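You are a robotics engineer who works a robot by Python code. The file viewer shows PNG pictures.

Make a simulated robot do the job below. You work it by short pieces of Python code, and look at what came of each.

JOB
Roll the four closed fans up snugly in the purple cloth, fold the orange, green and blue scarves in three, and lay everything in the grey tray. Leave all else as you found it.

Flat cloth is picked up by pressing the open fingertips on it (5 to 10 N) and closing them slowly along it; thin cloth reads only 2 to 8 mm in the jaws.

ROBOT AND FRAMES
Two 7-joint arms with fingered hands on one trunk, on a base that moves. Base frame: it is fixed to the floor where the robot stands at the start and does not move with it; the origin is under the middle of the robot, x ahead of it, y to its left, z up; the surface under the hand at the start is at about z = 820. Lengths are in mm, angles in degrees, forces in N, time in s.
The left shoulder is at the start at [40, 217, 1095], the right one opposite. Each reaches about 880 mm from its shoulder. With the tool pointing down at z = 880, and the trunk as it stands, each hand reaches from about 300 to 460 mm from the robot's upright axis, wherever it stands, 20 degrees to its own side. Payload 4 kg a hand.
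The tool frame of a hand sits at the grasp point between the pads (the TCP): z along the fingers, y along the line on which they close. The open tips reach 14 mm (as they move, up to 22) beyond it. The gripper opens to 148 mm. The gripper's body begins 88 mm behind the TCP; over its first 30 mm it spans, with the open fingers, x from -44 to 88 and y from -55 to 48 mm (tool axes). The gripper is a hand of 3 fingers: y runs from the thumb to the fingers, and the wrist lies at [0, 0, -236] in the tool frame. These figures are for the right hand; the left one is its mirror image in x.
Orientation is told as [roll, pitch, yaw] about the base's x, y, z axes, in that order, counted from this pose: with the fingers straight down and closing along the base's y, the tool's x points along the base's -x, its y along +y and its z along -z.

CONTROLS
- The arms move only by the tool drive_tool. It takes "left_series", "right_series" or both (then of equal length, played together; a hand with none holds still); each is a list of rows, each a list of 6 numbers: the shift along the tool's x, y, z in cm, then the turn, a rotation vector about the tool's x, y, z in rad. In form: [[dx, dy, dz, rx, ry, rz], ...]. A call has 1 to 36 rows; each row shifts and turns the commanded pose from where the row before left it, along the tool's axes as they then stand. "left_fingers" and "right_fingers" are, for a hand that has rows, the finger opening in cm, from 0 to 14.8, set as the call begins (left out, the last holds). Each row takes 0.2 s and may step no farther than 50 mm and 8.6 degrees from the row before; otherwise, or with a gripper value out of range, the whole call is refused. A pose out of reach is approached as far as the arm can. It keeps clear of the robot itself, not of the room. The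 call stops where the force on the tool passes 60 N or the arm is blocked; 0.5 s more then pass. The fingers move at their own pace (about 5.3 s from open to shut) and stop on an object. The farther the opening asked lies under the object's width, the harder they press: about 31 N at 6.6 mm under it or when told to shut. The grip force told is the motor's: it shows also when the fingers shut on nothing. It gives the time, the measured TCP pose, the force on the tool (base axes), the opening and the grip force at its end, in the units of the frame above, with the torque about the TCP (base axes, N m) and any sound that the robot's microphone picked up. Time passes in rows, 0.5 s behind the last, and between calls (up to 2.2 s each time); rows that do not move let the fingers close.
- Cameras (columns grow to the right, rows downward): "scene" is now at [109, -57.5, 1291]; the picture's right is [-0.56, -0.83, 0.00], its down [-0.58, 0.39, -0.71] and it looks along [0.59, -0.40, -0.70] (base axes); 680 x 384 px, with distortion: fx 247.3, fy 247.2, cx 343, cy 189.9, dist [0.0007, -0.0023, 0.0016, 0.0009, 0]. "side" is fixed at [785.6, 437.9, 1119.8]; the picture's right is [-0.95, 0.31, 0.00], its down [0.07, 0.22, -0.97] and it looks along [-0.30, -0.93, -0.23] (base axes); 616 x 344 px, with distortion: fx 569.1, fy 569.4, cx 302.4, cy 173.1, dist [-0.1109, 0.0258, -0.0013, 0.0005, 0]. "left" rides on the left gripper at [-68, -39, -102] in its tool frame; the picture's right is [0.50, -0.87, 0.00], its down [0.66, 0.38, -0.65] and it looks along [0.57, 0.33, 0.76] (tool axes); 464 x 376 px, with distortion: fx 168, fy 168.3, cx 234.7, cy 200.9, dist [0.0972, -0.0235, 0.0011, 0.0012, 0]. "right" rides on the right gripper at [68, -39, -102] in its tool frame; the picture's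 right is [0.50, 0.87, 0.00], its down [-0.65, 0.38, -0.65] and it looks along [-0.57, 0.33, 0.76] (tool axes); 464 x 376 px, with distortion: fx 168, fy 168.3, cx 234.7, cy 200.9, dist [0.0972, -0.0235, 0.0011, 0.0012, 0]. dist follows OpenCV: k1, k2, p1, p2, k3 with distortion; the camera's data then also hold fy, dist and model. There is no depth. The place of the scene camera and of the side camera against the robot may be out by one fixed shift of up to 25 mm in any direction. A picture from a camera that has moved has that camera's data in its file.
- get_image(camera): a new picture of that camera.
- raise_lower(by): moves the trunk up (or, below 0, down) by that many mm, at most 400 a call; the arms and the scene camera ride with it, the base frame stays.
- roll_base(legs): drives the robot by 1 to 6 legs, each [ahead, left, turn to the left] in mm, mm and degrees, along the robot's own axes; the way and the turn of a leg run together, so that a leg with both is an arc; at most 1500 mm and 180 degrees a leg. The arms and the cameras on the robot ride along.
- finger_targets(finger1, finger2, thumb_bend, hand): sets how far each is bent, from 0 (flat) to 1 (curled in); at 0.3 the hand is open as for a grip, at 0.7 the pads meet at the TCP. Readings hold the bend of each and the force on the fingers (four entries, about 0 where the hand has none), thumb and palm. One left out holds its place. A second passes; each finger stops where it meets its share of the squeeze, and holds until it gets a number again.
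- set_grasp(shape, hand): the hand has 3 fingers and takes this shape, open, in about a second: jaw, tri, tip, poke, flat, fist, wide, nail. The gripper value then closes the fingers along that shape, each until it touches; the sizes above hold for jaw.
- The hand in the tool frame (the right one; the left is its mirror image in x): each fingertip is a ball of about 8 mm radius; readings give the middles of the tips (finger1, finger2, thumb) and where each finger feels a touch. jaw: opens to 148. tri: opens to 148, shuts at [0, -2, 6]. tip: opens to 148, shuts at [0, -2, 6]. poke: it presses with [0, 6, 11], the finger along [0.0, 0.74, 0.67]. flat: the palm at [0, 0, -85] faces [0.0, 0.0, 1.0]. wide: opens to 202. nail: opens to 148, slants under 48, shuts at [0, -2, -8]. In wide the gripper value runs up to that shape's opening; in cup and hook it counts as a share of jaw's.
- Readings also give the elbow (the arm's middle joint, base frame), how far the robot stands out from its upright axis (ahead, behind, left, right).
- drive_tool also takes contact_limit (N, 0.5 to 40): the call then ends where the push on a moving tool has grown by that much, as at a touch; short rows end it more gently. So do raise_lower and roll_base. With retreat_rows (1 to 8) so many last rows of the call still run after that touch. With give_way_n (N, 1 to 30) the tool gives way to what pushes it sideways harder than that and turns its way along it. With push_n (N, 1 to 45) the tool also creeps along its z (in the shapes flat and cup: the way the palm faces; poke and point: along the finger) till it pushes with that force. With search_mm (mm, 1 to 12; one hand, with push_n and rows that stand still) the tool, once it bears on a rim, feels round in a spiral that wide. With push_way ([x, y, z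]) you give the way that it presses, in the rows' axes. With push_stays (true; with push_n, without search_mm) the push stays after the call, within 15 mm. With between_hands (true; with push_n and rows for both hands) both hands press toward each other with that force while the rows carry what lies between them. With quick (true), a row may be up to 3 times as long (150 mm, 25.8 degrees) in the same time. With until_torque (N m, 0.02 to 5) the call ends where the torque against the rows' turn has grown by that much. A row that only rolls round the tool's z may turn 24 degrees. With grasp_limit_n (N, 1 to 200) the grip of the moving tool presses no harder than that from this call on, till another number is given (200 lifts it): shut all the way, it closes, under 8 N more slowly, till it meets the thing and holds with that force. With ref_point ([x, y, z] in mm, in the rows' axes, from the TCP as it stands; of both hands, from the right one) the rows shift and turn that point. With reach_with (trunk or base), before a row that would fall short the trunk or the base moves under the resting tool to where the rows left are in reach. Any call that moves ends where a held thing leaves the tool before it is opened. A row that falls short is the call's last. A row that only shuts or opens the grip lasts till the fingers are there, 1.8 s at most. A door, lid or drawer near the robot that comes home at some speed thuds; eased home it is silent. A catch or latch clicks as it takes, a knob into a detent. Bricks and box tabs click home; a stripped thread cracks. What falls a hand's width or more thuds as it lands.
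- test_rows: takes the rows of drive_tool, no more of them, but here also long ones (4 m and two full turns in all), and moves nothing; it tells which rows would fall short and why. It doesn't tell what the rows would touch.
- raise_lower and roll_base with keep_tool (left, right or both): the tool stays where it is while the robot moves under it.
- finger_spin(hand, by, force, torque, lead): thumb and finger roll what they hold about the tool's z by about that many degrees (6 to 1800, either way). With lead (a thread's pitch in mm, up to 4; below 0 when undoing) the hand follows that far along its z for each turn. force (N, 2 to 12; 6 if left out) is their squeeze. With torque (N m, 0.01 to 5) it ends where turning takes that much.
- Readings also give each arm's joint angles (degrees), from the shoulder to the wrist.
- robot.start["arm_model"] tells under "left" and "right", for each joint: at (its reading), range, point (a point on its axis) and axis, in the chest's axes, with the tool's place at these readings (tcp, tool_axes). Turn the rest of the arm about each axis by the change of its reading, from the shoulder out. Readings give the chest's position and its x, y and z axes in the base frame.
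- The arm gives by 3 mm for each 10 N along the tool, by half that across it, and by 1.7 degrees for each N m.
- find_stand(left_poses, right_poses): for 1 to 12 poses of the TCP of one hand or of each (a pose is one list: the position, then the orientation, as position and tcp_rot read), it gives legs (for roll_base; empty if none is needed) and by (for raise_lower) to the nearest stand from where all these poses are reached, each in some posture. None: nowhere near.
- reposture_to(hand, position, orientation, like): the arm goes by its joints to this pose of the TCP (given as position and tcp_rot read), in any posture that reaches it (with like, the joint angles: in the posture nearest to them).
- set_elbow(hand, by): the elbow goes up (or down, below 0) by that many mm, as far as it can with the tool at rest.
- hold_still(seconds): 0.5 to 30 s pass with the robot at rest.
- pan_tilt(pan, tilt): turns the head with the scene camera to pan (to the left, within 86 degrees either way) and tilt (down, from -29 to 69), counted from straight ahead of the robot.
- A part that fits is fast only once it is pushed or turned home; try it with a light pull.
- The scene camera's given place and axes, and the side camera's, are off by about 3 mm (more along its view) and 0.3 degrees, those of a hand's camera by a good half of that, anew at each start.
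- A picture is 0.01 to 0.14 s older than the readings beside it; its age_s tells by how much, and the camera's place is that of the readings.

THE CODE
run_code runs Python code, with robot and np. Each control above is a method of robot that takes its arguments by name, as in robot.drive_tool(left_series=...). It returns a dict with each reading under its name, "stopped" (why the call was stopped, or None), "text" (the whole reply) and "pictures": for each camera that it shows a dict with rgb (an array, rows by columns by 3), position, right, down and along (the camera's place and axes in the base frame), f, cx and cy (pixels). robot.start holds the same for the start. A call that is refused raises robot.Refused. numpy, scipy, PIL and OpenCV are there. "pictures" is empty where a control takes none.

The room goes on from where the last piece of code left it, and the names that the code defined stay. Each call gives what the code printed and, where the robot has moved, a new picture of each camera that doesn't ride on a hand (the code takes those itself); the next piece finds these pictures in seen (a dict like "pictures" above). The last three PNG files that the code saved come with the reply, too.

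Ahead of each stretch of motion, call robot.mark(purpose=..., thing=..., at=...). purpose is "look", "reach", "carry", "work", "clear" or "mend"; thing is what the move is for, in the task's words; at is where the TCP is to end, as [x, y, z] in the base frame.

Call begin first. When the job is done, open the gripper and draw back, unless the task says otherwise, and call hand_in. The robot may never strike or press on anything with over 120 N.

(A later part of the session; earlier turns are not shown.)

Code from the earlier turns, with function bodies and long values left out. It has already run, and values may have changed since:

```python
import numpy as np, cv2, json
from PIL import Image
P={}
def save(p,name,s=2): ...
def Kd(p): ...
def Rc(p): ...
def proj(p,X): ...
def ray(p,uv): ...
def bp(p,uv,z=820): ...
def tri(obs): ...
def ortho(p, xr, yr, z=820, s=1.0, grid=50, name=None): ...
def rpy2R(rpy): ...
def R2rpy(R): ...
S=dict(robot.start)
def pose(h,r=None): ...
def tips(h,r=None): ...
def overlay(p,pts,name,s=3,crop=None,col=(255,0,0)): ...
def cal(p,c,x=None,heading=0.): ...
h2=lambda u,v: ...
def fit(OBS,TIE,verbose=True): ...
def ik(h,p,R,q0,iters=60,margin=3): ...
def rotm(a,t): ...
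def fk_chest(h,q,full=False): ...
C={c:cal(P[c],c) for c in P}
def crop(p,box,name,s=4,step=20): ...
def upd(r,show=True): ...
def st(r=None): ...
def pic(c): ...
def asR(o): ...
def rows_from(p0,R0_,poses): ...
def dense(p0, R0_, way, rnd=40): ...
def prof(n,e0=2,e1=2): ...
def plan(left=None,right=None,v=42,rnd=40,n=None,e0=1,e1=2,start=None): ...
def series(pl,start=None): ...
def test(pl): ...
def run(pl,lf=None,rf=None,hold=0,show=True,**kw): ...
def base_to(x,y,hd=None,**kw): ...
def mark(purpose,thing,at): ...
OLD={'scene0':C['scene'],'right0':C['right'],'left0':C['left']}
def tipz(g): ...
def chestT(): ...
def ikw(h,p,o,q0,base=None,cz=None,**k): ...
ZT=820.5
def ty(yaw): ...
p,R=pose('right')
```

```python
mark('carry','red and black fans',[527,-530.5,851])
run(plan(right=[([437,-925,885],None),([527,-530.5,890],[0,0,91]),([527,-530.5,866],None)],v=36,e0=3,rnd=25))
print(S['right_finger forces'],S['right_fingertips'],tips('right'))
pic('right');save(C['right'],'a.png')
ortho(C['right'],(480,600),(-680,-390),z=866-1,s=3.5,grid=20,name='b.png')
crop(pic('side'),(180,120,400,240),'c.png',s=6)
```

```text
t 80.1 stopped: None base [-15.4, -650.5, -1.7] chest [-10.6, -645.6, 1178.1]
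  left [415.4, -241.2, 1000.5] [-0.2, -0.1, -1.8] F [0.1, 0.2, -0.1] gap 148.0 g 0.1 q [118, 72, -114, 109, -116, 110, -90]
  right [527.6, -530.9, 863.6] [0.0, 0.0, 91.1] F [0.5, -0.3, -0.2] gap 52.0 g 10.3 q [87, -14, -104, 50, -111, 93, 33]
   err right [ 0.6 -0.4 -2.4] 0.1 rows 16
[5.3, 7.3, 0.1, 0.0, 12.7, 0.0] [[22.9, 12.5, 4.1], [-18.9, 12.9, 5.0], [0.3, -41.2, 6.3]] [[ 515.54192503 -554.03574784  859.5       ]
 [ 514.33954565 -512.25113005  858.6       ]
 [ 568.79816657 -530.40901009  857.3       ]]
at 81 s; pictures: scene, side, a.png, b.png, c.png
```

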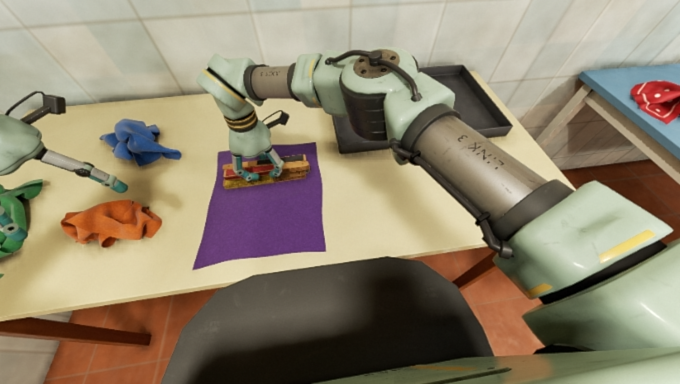

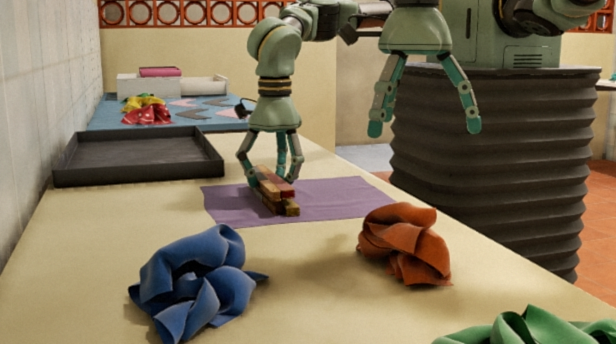

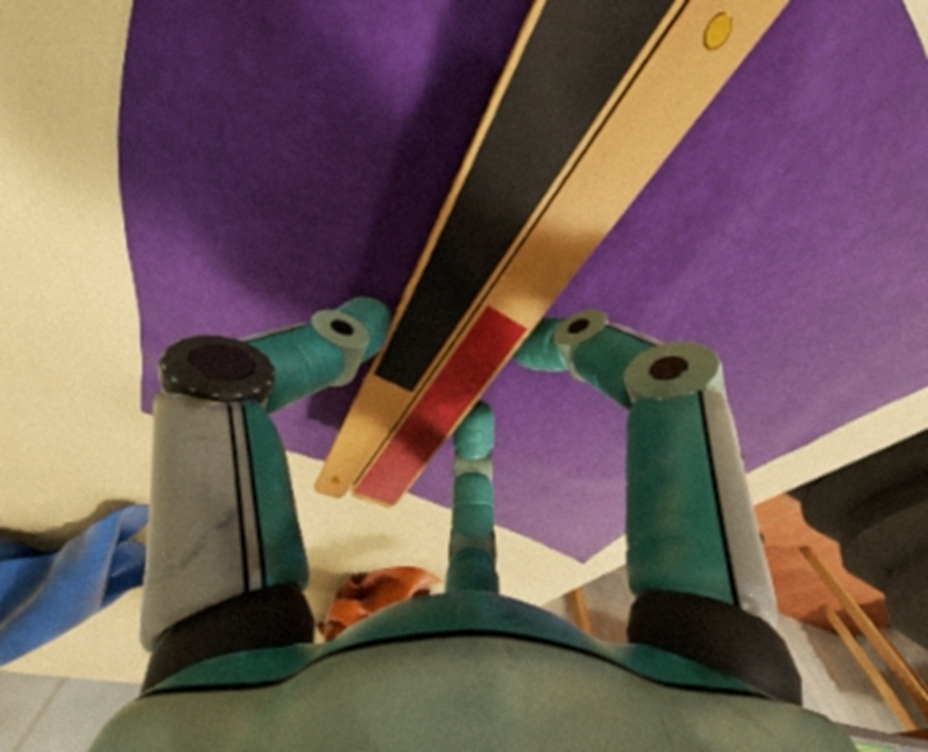

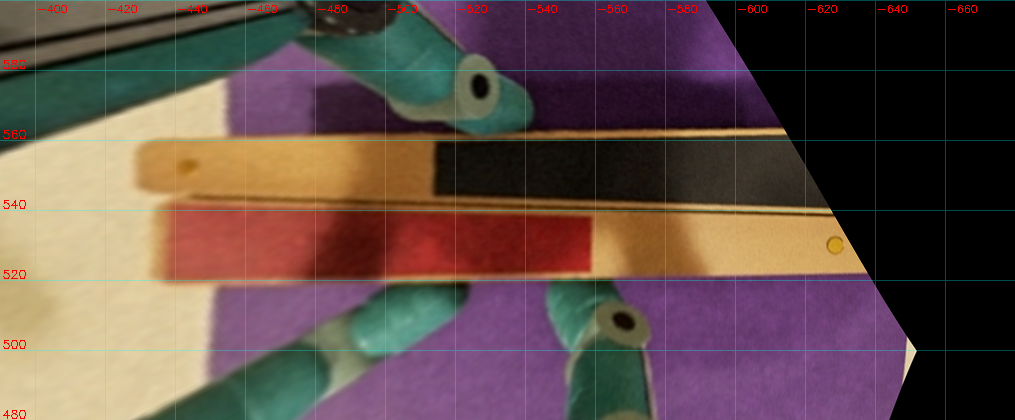

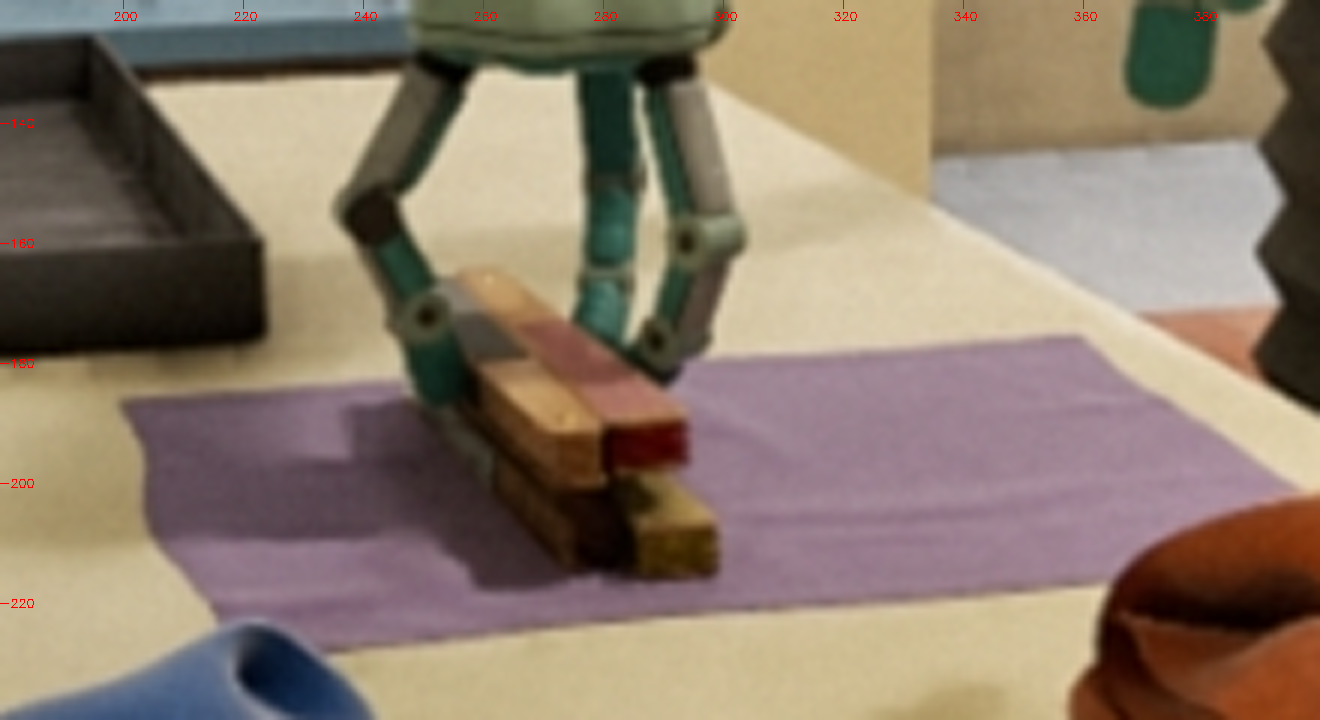

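```python
mark('carry','red and black fans',[527,-529.5,850])
r=run(plan(right=[([527,-529.5,845],[0,0,90.8])],v=3,e0=0,e1=0),contact_limit=3)
print(tips('right'))
mark('clear','red and black fans',[560,-600,900])
p,R=pose('right')
run(plan(right=[(p+[0,0,0.3],None)],n=1),rf=72,hold=4,show=False)
run(plan(right=[(p+[0,0,45],None),([600,-750,915],[0,0,88])],v=36,e0=2,rnd=20))
pic('right');pic('scene')
ortho(C['scene'],(280,700),(-720,-340),z=ZT+29,s=2.2,grid=20,name='a.png')
crop(pic('side'),(180,120,400,240),'c.png',s=6)
```

```text
t 83.6 stopped: stopped in row 7 (right hand): the force on the tool changed by as much as was asked; the commanded pose now lies on the row's line, as far along as the tool got base [-15.4, -650.5, -1.7] chest [-10.7, -645.5, 1178.0]
  left [415.5, -241.2, 1000.3] [-0.2, -0.1, -1.8] F [0.2, 0.2, 0.2] gap 148.0 g 0.0 q [118, 72, -114, 109, -116, 109, -90]
  right [527.6, -530.5, 852.9] [-0.1, 0.1, 91.0] F [0.4, -0.1, 1.1] gap 52.4 g 9.5 q [86, -15, -104, 49, -112, 92, 33]
   err right [ 0.6 -1.   7.9] 0.2 rows 7
[[ 515.50886265 -553.62170002  848.81816394]
 [ 514.3810127  -511.83665533  847.84451382]
 [ 567.21189551 -530.21933413  846.76983192]]
t 88.3 stopped: None base [-15.4, -650.5, -1.7] chest [-10.5, -646.8, 1178.1]
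  left [415.3, -241.2, 1000.5] [-0.2, -0.1, -1.8] F [-0.1, -0.2, -0.1] gap 148.0 g 0.0 q [118, 72, -114, 109, -116, 109, -90]
  right [597.6, -750.3, 916.0] [0.0, 0.0, 87.9] F [0.5, 0.5, -0.1] gap 71.6 g 0.1 q [95, 12, -106, 61, -107, 95, 19]
   err right [-2.4 -0.3  1. ] 0.1 rows 10
at 88 s; pictures: scene, side, a.png, c.png
```

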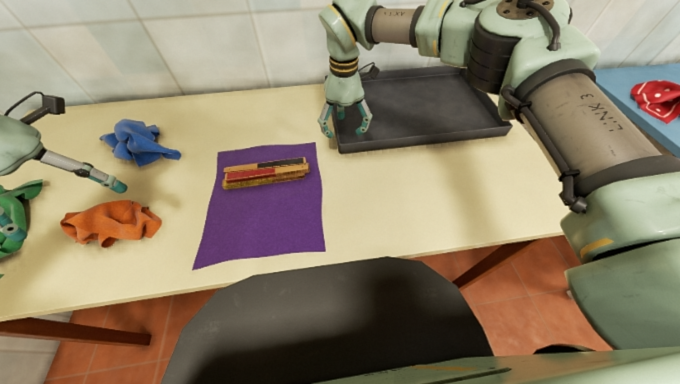

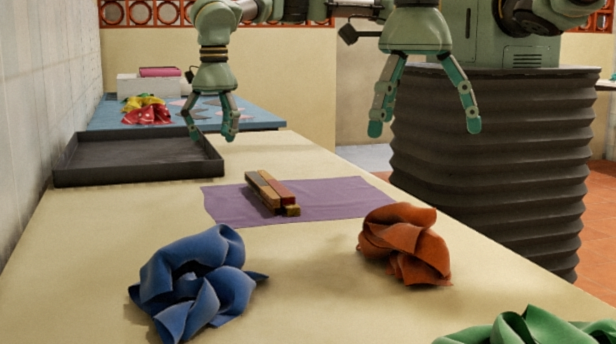

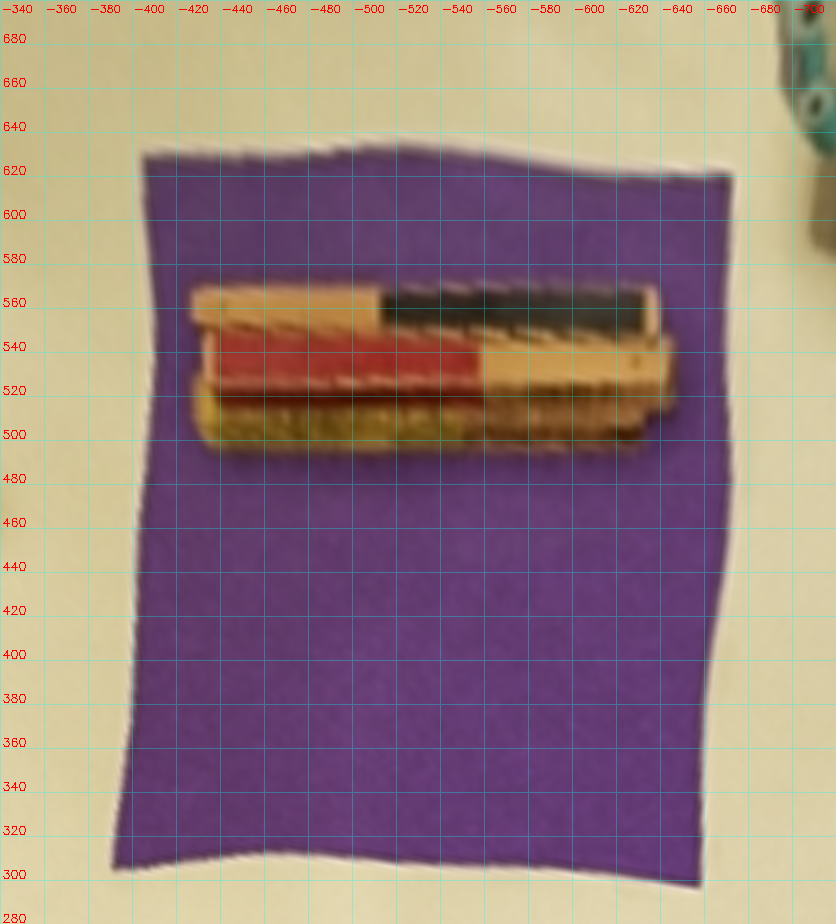

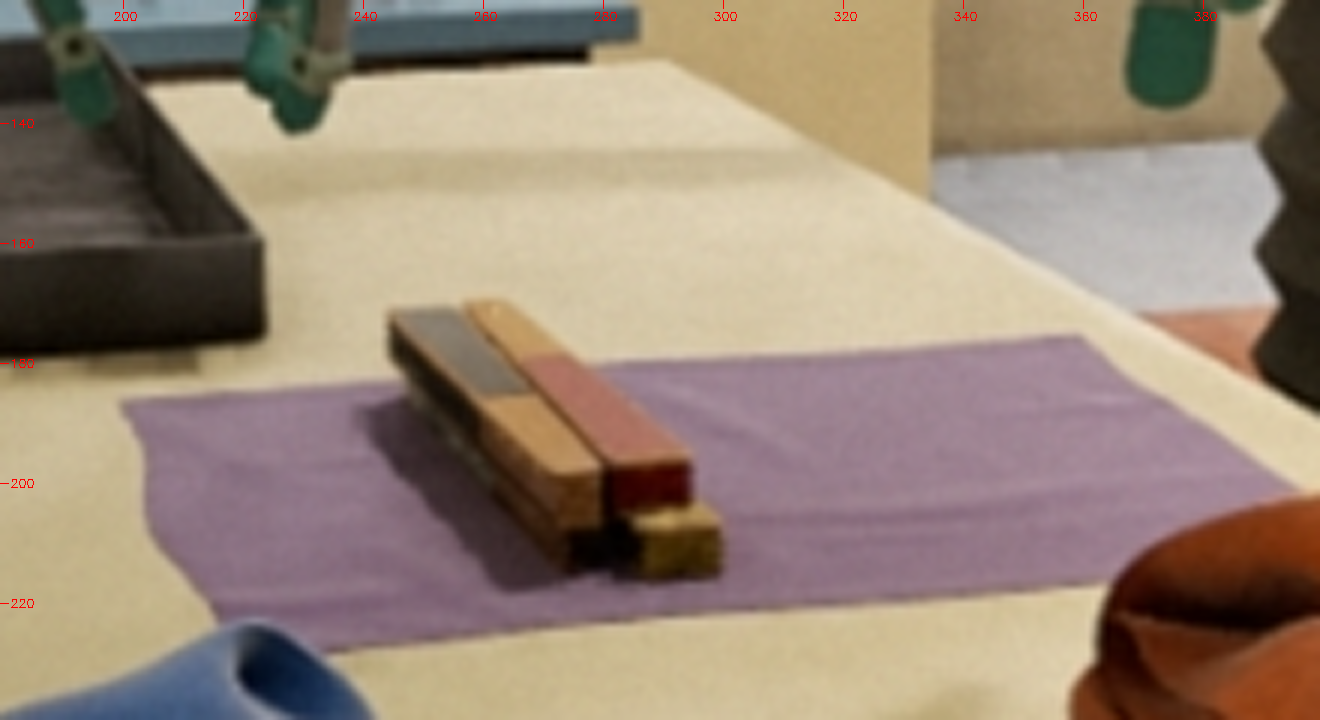

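```python
mark('reach','purple cloth',[650,-637,850])
r=base_to(20,-532,-1.0)
LP=np.array([660,-424.]);RP=np.array([652,-637.])
pl=plan(left=[([620,-380,930],[0,0,75]),([*LP,880],[0,0,88.5])],right=[([*RP,880],[0,0,88.5])])
print(test(pl))
pl2=plan(left=[([*LP,880],[0,0,88.5]),([*LP,835],None),([500,-430,870],[0,-30,88.5]),([332,-410,835],[0,0,88.5])],right=[([*RP,880],[0,0,88.5]),([*RP,835],None),([500,-630,870],[0,-30,88.5]),([325,-625,835],[0,0,88.5])],v=48)
print(test(pl2))
```

```text
t 90.4 stopped: None base [20.8, -531.6, -1.2] chest [25.4, -531.5, 1178.1]
  left [446.3, -121.1, 1001.3] [-0.1, -0.2, -1.1] F [0.1, 0.3, 0.2] gap 148.0 g 0.1 q [118, 72, -114, 109, -116, 110, -90]
  right [635.0, -628.1, 916.2] [-0.1, 0.0, 88.5] F [0.9, 0.2, -0.3] gap 71.6 g 0.0 q [95, 12, -106, 61, -107, 95, 19]
every row is in reach
left fingertips at the last pose, as now bent (base frame): [[621.0, -352.0, 874.0], [617.0, -493.0, 874.0], [742.0, -426.0, 874.0]]
right fingertips at the last pose, as now bent (base frame): [[630.0, -672.0, 873.0], [631.0, -598.0, 873.0], [697.0, -637.0, 873.0]]
every row is in reach
left fingertips at the last pose, as now bent (base frame): [[293.0, -337.0, 829.0], [289.0, -479.0, 829.0], [414.0, -412.0, 829.0]]
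right fingertips at the last pose, as now bent (base frame): [[304.0, -660.0, 828.0], [305.0, -586.0, 828.0], [371.0, -625.0, 828.0]]
at 90 s; pictures: scene, side
```

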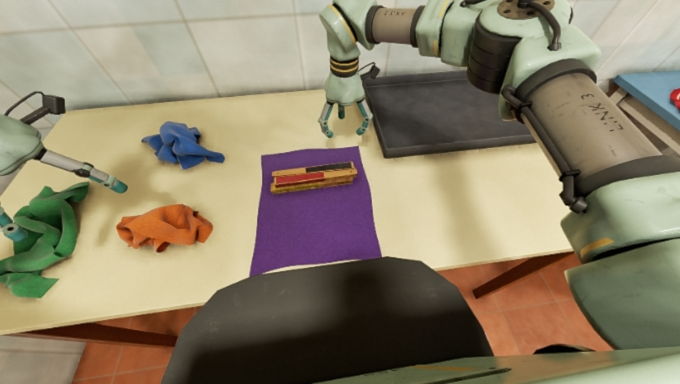

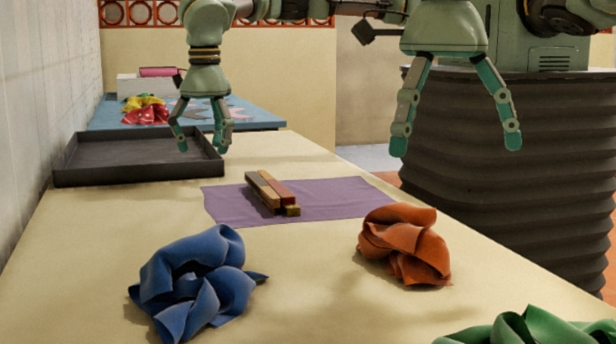

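```python
mark('reach','purple cloth',[660,-424,862])
pl=plan(left=[([600,-380,930],[0,0,70]),([*LP,862],[0,0,88.5])],right=[([*RP,862],[0,0,88.5])],v=30)
run(pl,lf=40,rf=40,hold=2)
pic('left');pic('right')
a=ortho(C['left'],(560,720),(-520,-340),z=ZT+2,s=4,grid=20);b=ortho(C['right'],(560,720),(-720,-540),z=ZT+2,s=4,grid=20)
Image.fromarray(np.hstack([a,b])).save('a.png')
Image.fromarray(cv2.resize(np.hstack([C['left']['rgb'],C['right']['rgb']]),None,fx=1.6,fy=1.6,interpolation=cv2.INTER_CUBIC)).save('b.png')
print(tips('left'),tips('right'))
```

```text
t 95.5 stopped: None base [20.8, -531.6, -1.2] chest [27.2, -532.2, 1178.1]
  left [660.2, -423.7, 861.1] [0.2, 0.2, 88.6] F [-0.1, -0.2, 0.0] gap 38.9 g 0.0 q [85, 13, -97, 52, -118, 97, 10]
  right [652.3, -636.3, 861.9] [0.0, 0.0, 88.5] F [0.2, 0.4, 0.4] gap 39.4 g 0.0 q [89, 10, -106, 52, -108, 91, 15]
   err left [ 0.2  0.3 -0.9] 0.3 rows 20
   err right [ 0.3  0.7 -0.1] 0.0 rows 20
[[ 646.4563484  -399.87871259  854.86796125]
 [ 645.39543903 -447.36702891  854.93341935]
 [ 687.77186367 -424.29579735  854.80338509]] [[ 637.17148664 -660.11214151  856.4       ]
 [ 638.83307848 -611.93912923  855.1       ]
 [ 679.68013993 -637.41711131  855.6       ]]
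at 95 s; pictures: scene, side, a.png, b.png
```

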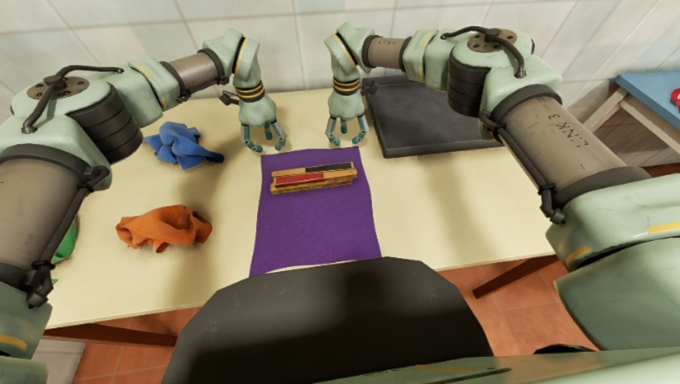

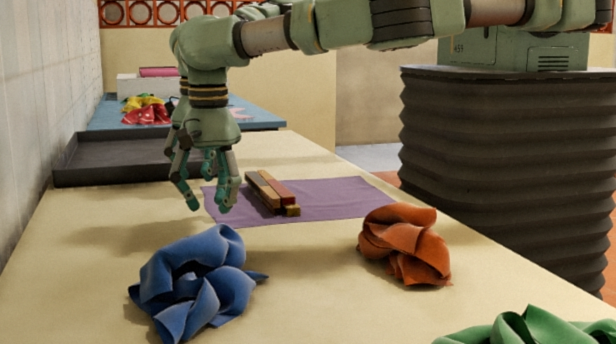

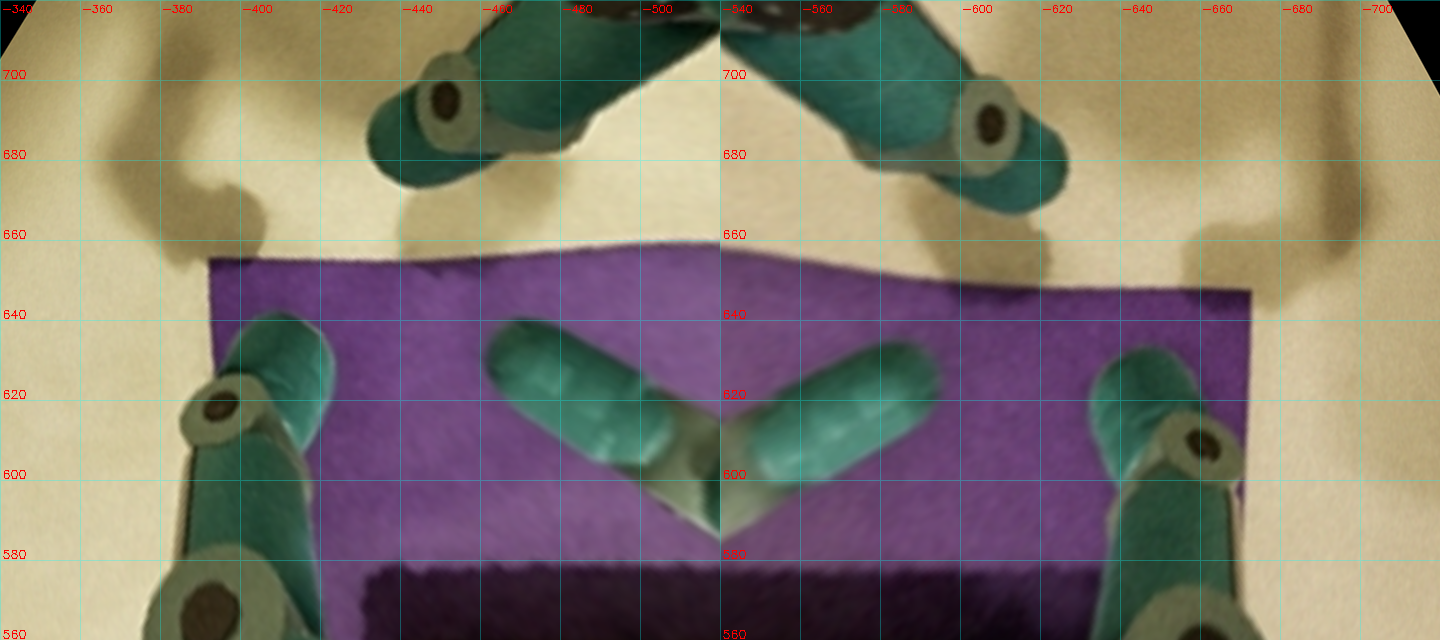

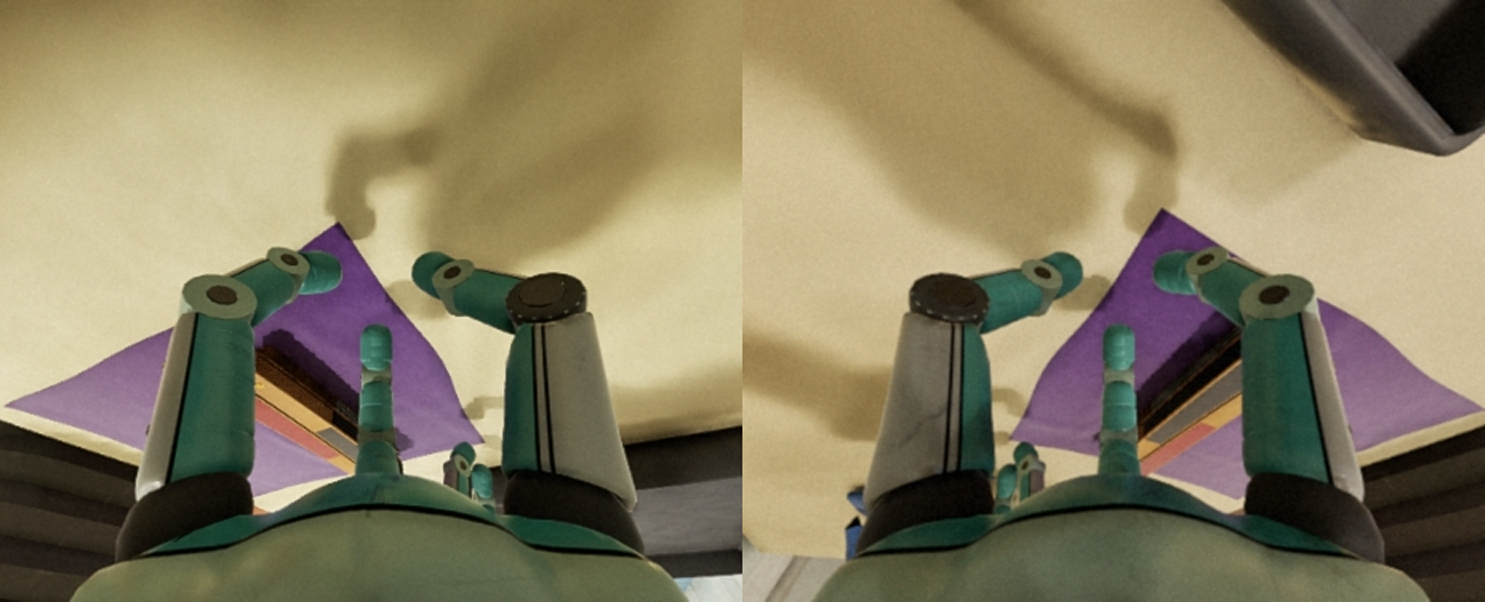

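```python
def both(name='b.png',s=1.6):
    pic('left');pic('right')
    Image.fromarray(cv2.resize(np.hstack([C['left']['rgb'],C['right']['rgb']]),None,fx=s,fy=s,interpolation=cv2.INTER_CUBIC)).save(name)
def ff():
    for h in('left','right'): print('  ',h,S[h+'_finger forces'],S[h+'_fingertips'])
OLD['left3']=P['left'];OLD['right3']=P['right'];pic('scene');OLD['scene3']=P['scene']
mark('reach','purple cloth',[657,-426,836])
run(plan(left=[([657,-426,839],[0,0,89])],right=[([650,-638,839],[0,0,89])],v=12),show=False)
Z=[[0.]*6]
r=upd(robot.drive_tool(left_series=Z*5,right_series=Z*5,push_n=6));ff()
print(r['text'][:300])
```

```text
t 97.8 stopped: None base [20.8, -531.6, -1.2] chest [25.2, -532.2, 1178.1]
  left [656.4, -425.3, 835.1] [-0.2, -0.3, 88.6] F [-0.4, 0.8, 7.4] gap 40.1 g 0.0 q [82, 13, -97, 52, -119, 94, 11]
  right [649.4, -637.8, 836.2] [0.0, -0.1, 88.9] F [-0.2, -0.1, 5.6] gap 40.5 g 0.0 q [86, 9, -106, 50, -108, 88, 15]
   left [0.0, 0.0, 0.1, 0.0, 0.1, 0.0] [[-23.5, 14.3, 6.2], [23.9, 13.9, 5.0], [-0.1, -27.6, 6.2]]
   right [0.0, 0.1, 0.0, 0.0, 0.0, 0.0] [[24.2, 14.5, 5.5], [-24.0, 14.1, 6.8], [0.4, -27.4, 6.3]]
clock: 97.8
left_position: [656.4, -425.3, 835.1]
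left_tcp_rot: [-0.2, -0.3, 88.6]
left_ft_force: [-0.4, 0.8, 7.4]
left_mean force: [0.06, 0.07, 3.37]
left_wrist_torque: [0.07, 0.14, 0.01]
left_finger_gap: 40.1
left_gripper_force: 0.0
left_shape: jaw
left_bend: [0.59, 0.6, 0.59]
left_finger forces:
at 98 s; pictures: scene, side
```

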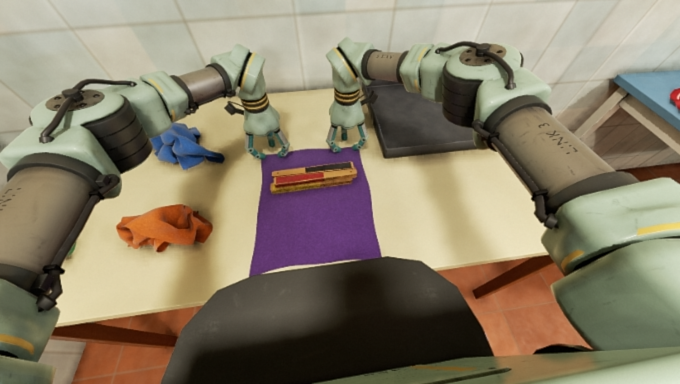

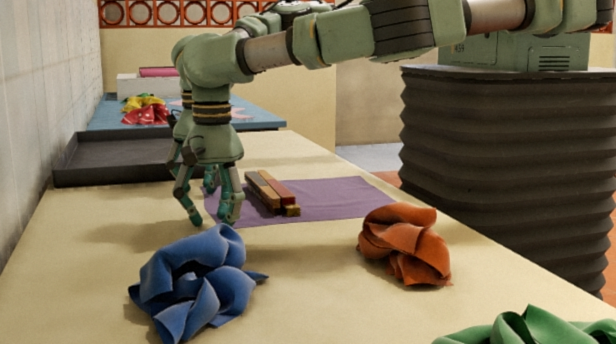

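```python
mark('work','purple cloth',[647,-442,836])
pL,_=pose('left');pR,_=pose('right')
r=run(plan(left=[(pL+[-10,-17,0],None)],right=[(pR+[-10,17,0],None)],n=7,e0=0,e1=0),lf=0,rf=0,hold=3,push_n=6,grasp_limit_n=30);ff()
both('a.png')
```

```text
t 100.5 stopped: None base [20.8, -531.6, -1.2] chest [25.6, -532.1, 1178.1]
  left [646.7, -442.6, 835.6] [-0.4, -0.4, 88.6] F [0.6, 1.1, 5.6] gap 0.0 g 30.4 q [83, 12, -97, 55, -120, 94, 15]
  right [639.9, -620.8, 837.2] [-0.2, -0.1, 89.0] F [1.2, 0.5, 6.0] gap 0.0 g 30.1 q [86, 9, -106, 54, -109, 88, 19]
   err left [ 0.3 -0.3  0.5] 0.2 rows 10
   err right [0.5 0.  1. ] 0.2 rows 10
   left [0.1, 0.0, 0.0, 0.0, 0.0, 0.1] [[-9.8, 3.3, 5.6], [4.7, 3.9, 6.4], [-0.2, -5.2, 6.0]]
   right [0.0, 0.1, 0.0, 0.0, 0.0, 0.0] [[9.7, 6.5, 6.9], [-4.3, 4.9, 6.3], [0.9, -4.5, 6.2]]
at 101 s; pictures: scene, side, a.png
```

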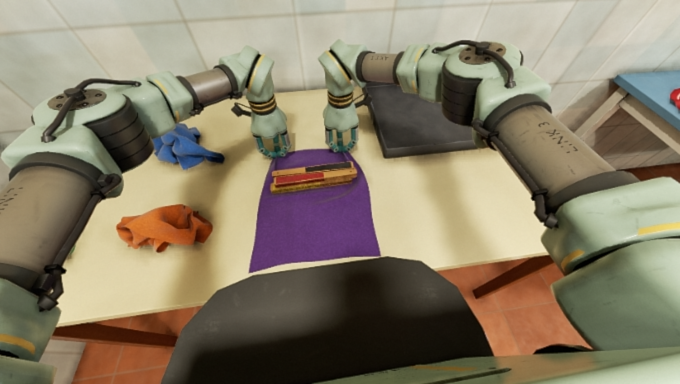

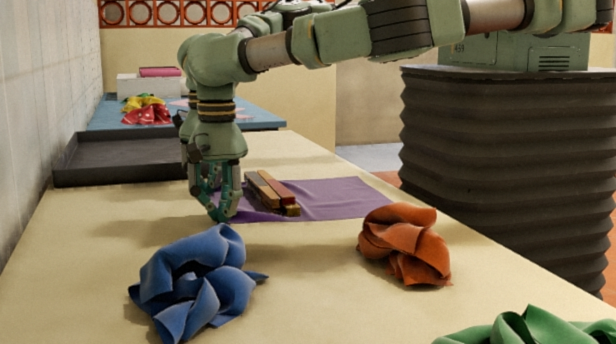

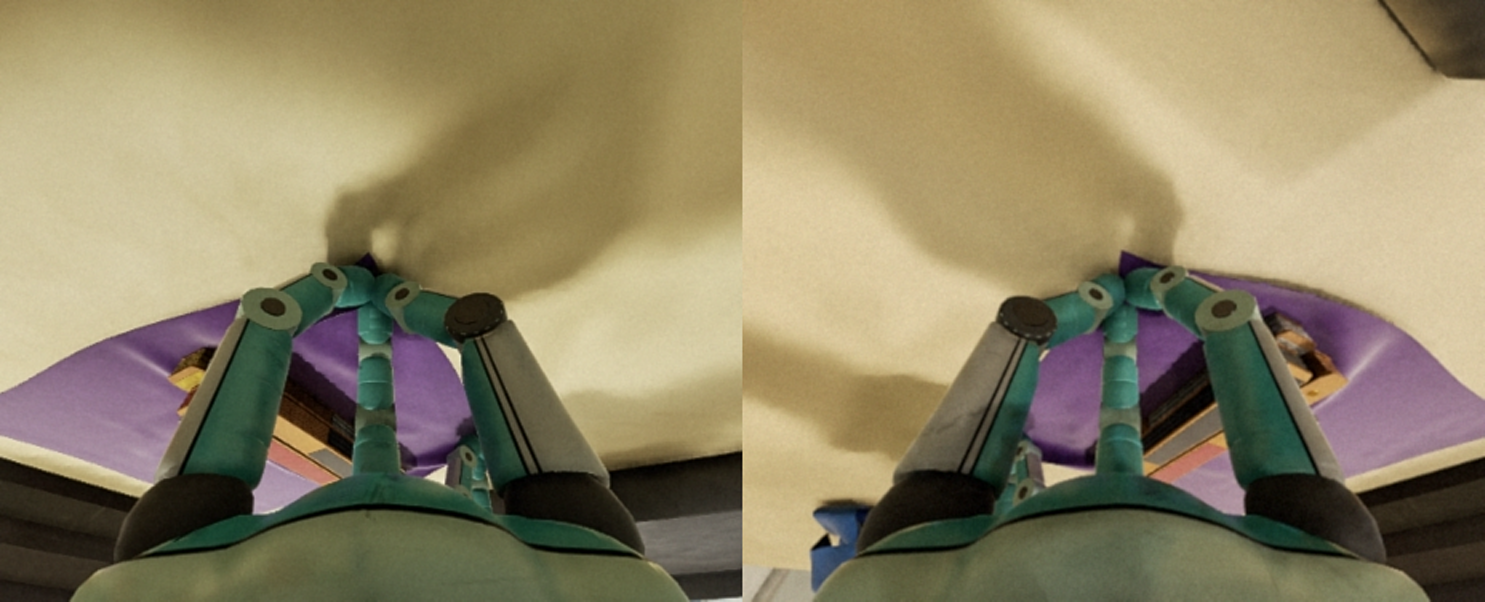

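```python
a=crop(C['left'],(160,130,310,260),None,s=5,step=0);b=crop(C['right'],(160,130,310,260),None,s=5,step=0)
Image.fromarray(np.hstack([a,b])).save('a.png')
crop(pic('scene'),(235,110,395,230),'b.png',s=8)
crop(pic('side'),(180,150,400,250),'c.png',s=6)
print(S['text'][-1500:])
```

```text
clock: 100.5
left_position: [646.7, -442.6, 835.6]
left_tcp_rot: [-0.4, -0.4, 88.6]
left_ft_force: [0.6, 1.1, 5.6]
left_mean force: [0.77, 0.91, 6.41]
left_wrist_torque: [0.0, 0.04, 0.0]
left_finger_gap: 0.0
left_gripper_force: 30.4
left_shape: jaw
left_bend: [0.69, 0.71, 0.7]
left_finger forces: [0.1, 0.0, 0.0, 0.0, 0.0, 0.1]
left_fingertips: [[-9.8, 3.3, 5.6], [4.7, 3.9, 6.4], [-0.2, -5.2, 6.0]]
left_joint angles: [82.6, 12.3, -96.9, 55.2, -120.2, 94.2, 15.0]
left_elbow: [425.0, -274.0, 1129.0]
right_position: [639.9, -620.8, 837.2]
right_tcp_rot: [-0.2, -0.1, 89.0]
right_ft_force: [1.2, 0.5, 6.0]
right_mean force: [1.75, -0.16, 6.91]
right_wrist_torque: [-0.02, 0.09, -0.01]
right_finger_gap: 0.0
right_gripper_force: 30.1
right_shape: jaw
right_bend: [0.68, 0.7, 0.7]
right_finger forces: [0.0, 0.1, 0.0, 0.0, 0.0, 0.0]
right_fingertips: [[9.7, 6.5, 6.9], [-4.3, 4.9, 6.3], [0.9, -4.5, 6.2]]
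right_joint angles: [86.5, 8.9, -106.3, 54.2, -108.8, 88.0, 18.9]
right_elbow: [420.0, -785.0, 1148.0]
left joints allow a turn about the tool's z of: [190.0, -170.0]
right joints allow a turn about the tool's z of: [160.0, -190.0]
trunk travel left (down, up): [-350.0, 156.0]
robot x, y, heading: [20.8, -531.6, -1.2]
stands out: [680.0, 280.0, 340.0, 320.0]
chest position: [25.6, -532.1, 1178.1]
chest axes: [[0.9998, -0.0193, -0.0044], [0.0193, 0.9998, -0.0002], [0.0044, 0.0001, 1.0]]
head pan, tilt: [-8.0, 54.9]
at 101 s; pictures: a.png, b.png, c.png
```

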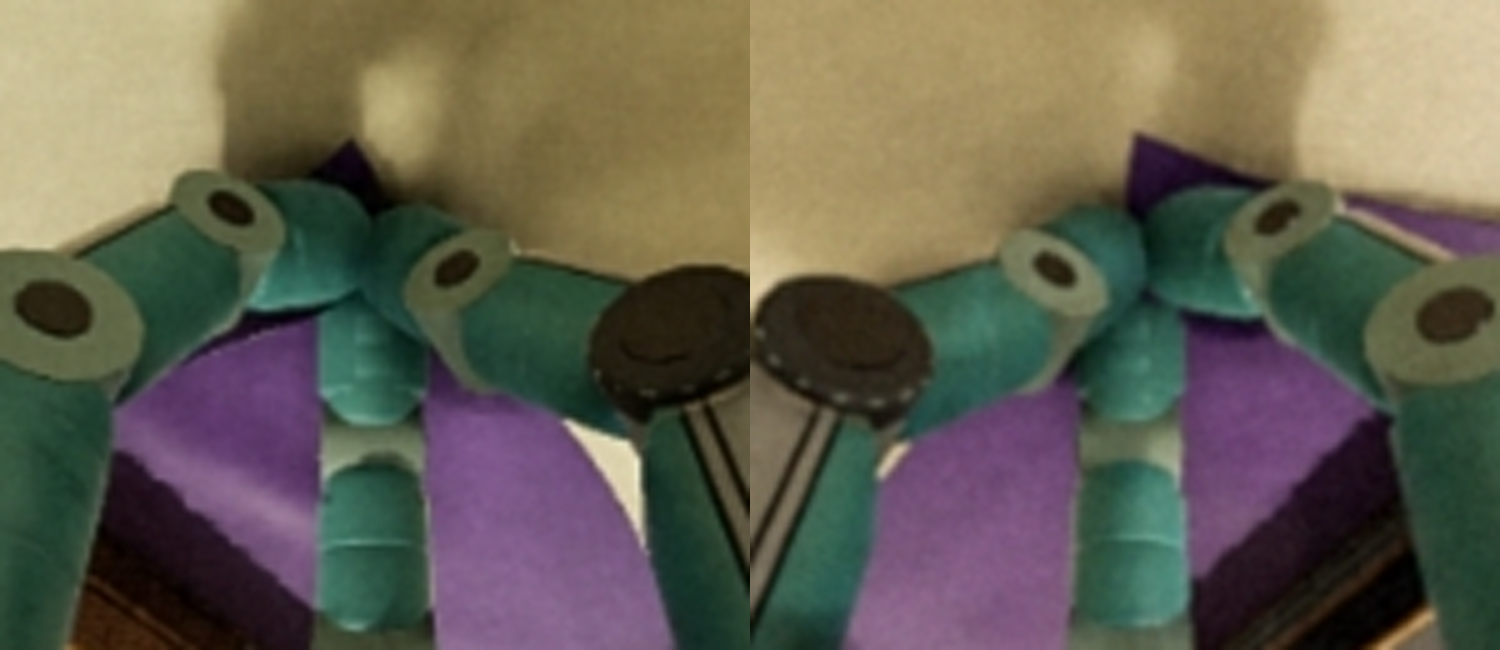

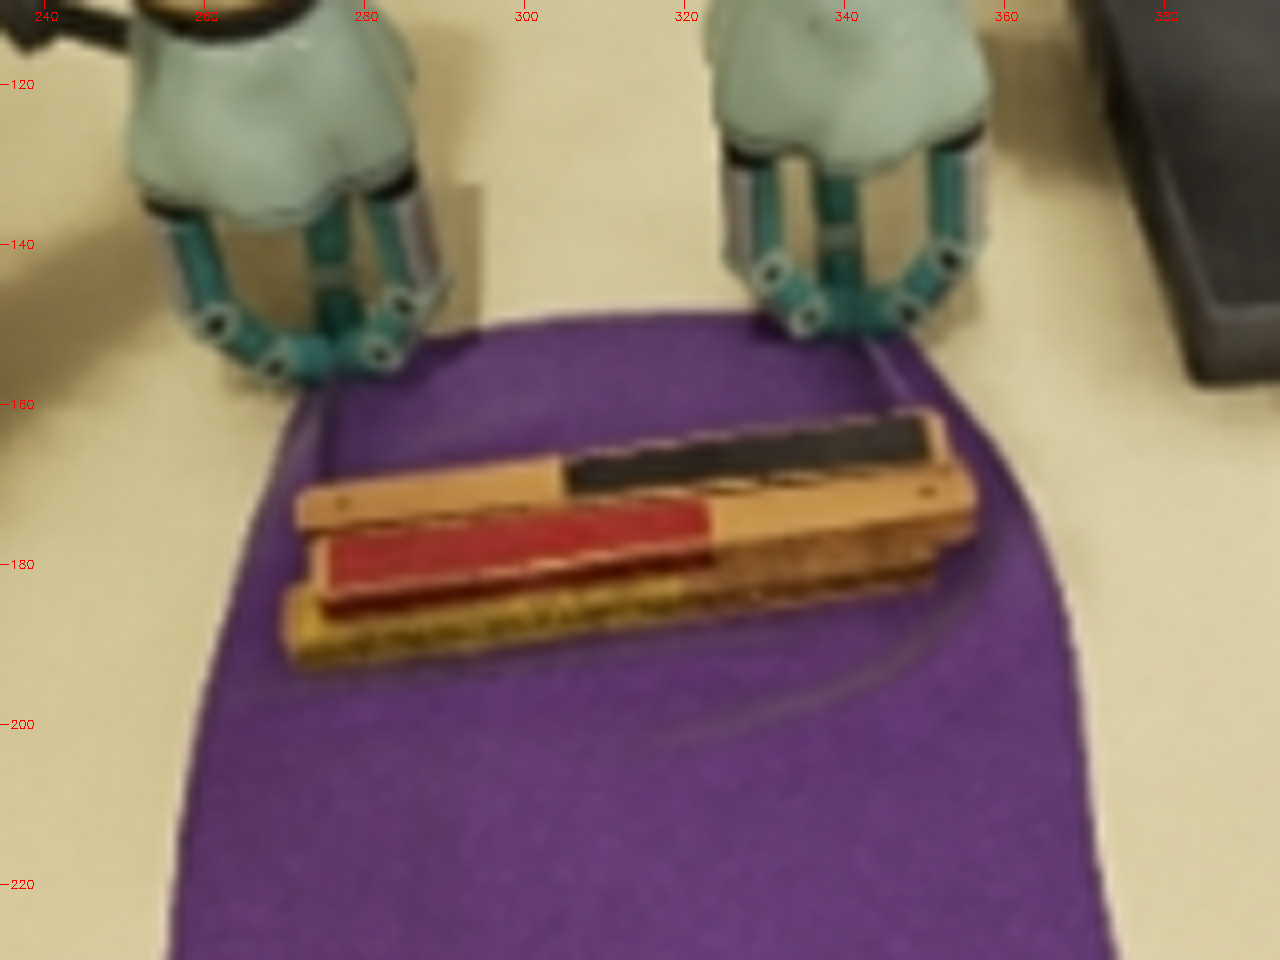

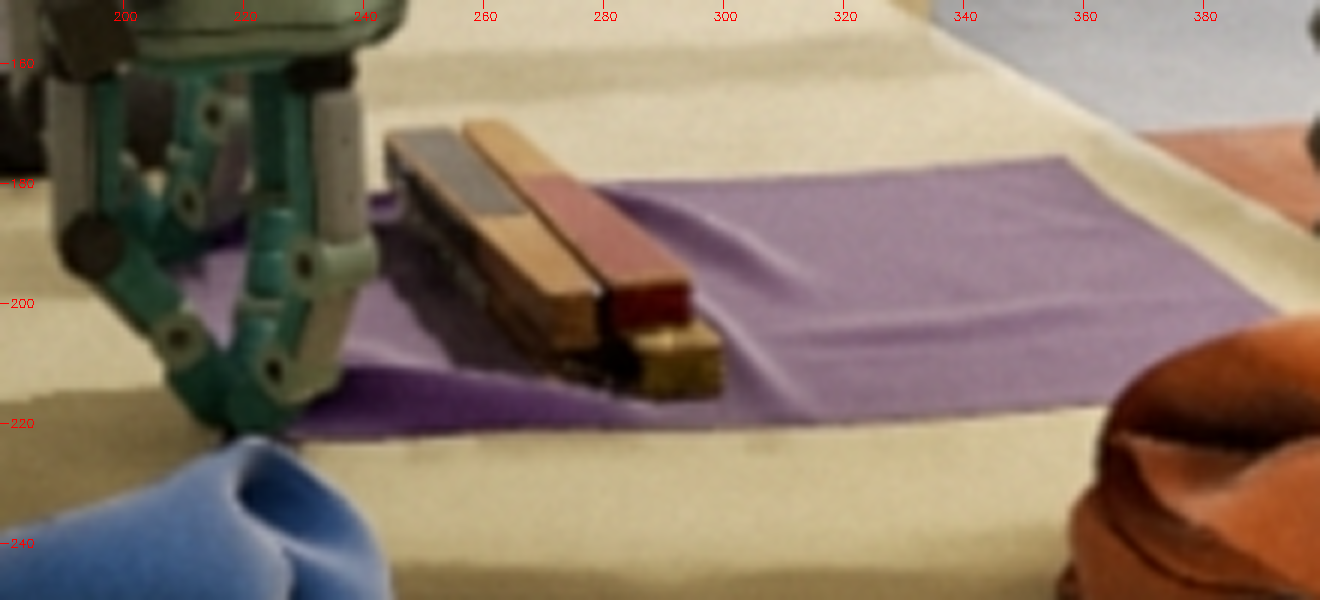

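```python
mark('work','purple cloth',[635,-440,866])
run(plan(left=[([636,-440,866],[0,0,89])],right=[([629,-623,866],[0,0,89])],v=9,e0=2));ff()
both('a.png')
crop(pic('scene'),(235,110,395,230),'b.png',s=8)
crop(pic('side'),(180,150,400,250),'c.png',s=6)
```

```text
t 102.2 stopped: None base [20.8, -531.6, -1.2] chest [26.9, -532.2, 1178.1]
  left [635.9, -440.4, 863.5] [0.3, 0.1, 89.0] F [0.2, -0.1, -0.7] gap 0.0 g 29.9 q [86, 15, -97, 62, -120, 97, 18]
  right [628.1, -622.1, 862.3] [0.5, -0.1, 89.0] F [0.4, -0.2, -0.1] gap 0.0 g 29.8 q [90, 11, -106, 61, -109, 90, 22]
   err left [-0.1 -0.4 -2.5] 0.3 rows 6
   err right [-0.9  0.9 -3.7] 0.5 rows 6
   left [0.0, 0.0, 0.0, 0.0, 0.1, 0.1] [[-8.7, 4.2, 6.1], [4.8, 3.8, 4.5], [0.3, -4.0, 5.4]]
   right [0.0, 0.1, 0.0, 0.1, 0.0, 0.0] [[9.7, 6.5, 6.9], [-4.3, 4.9, 6.3], [0.9, -4.5, 6.2]]
at 102 s; pictures: scene, side, a.png, b.png, c.png
```

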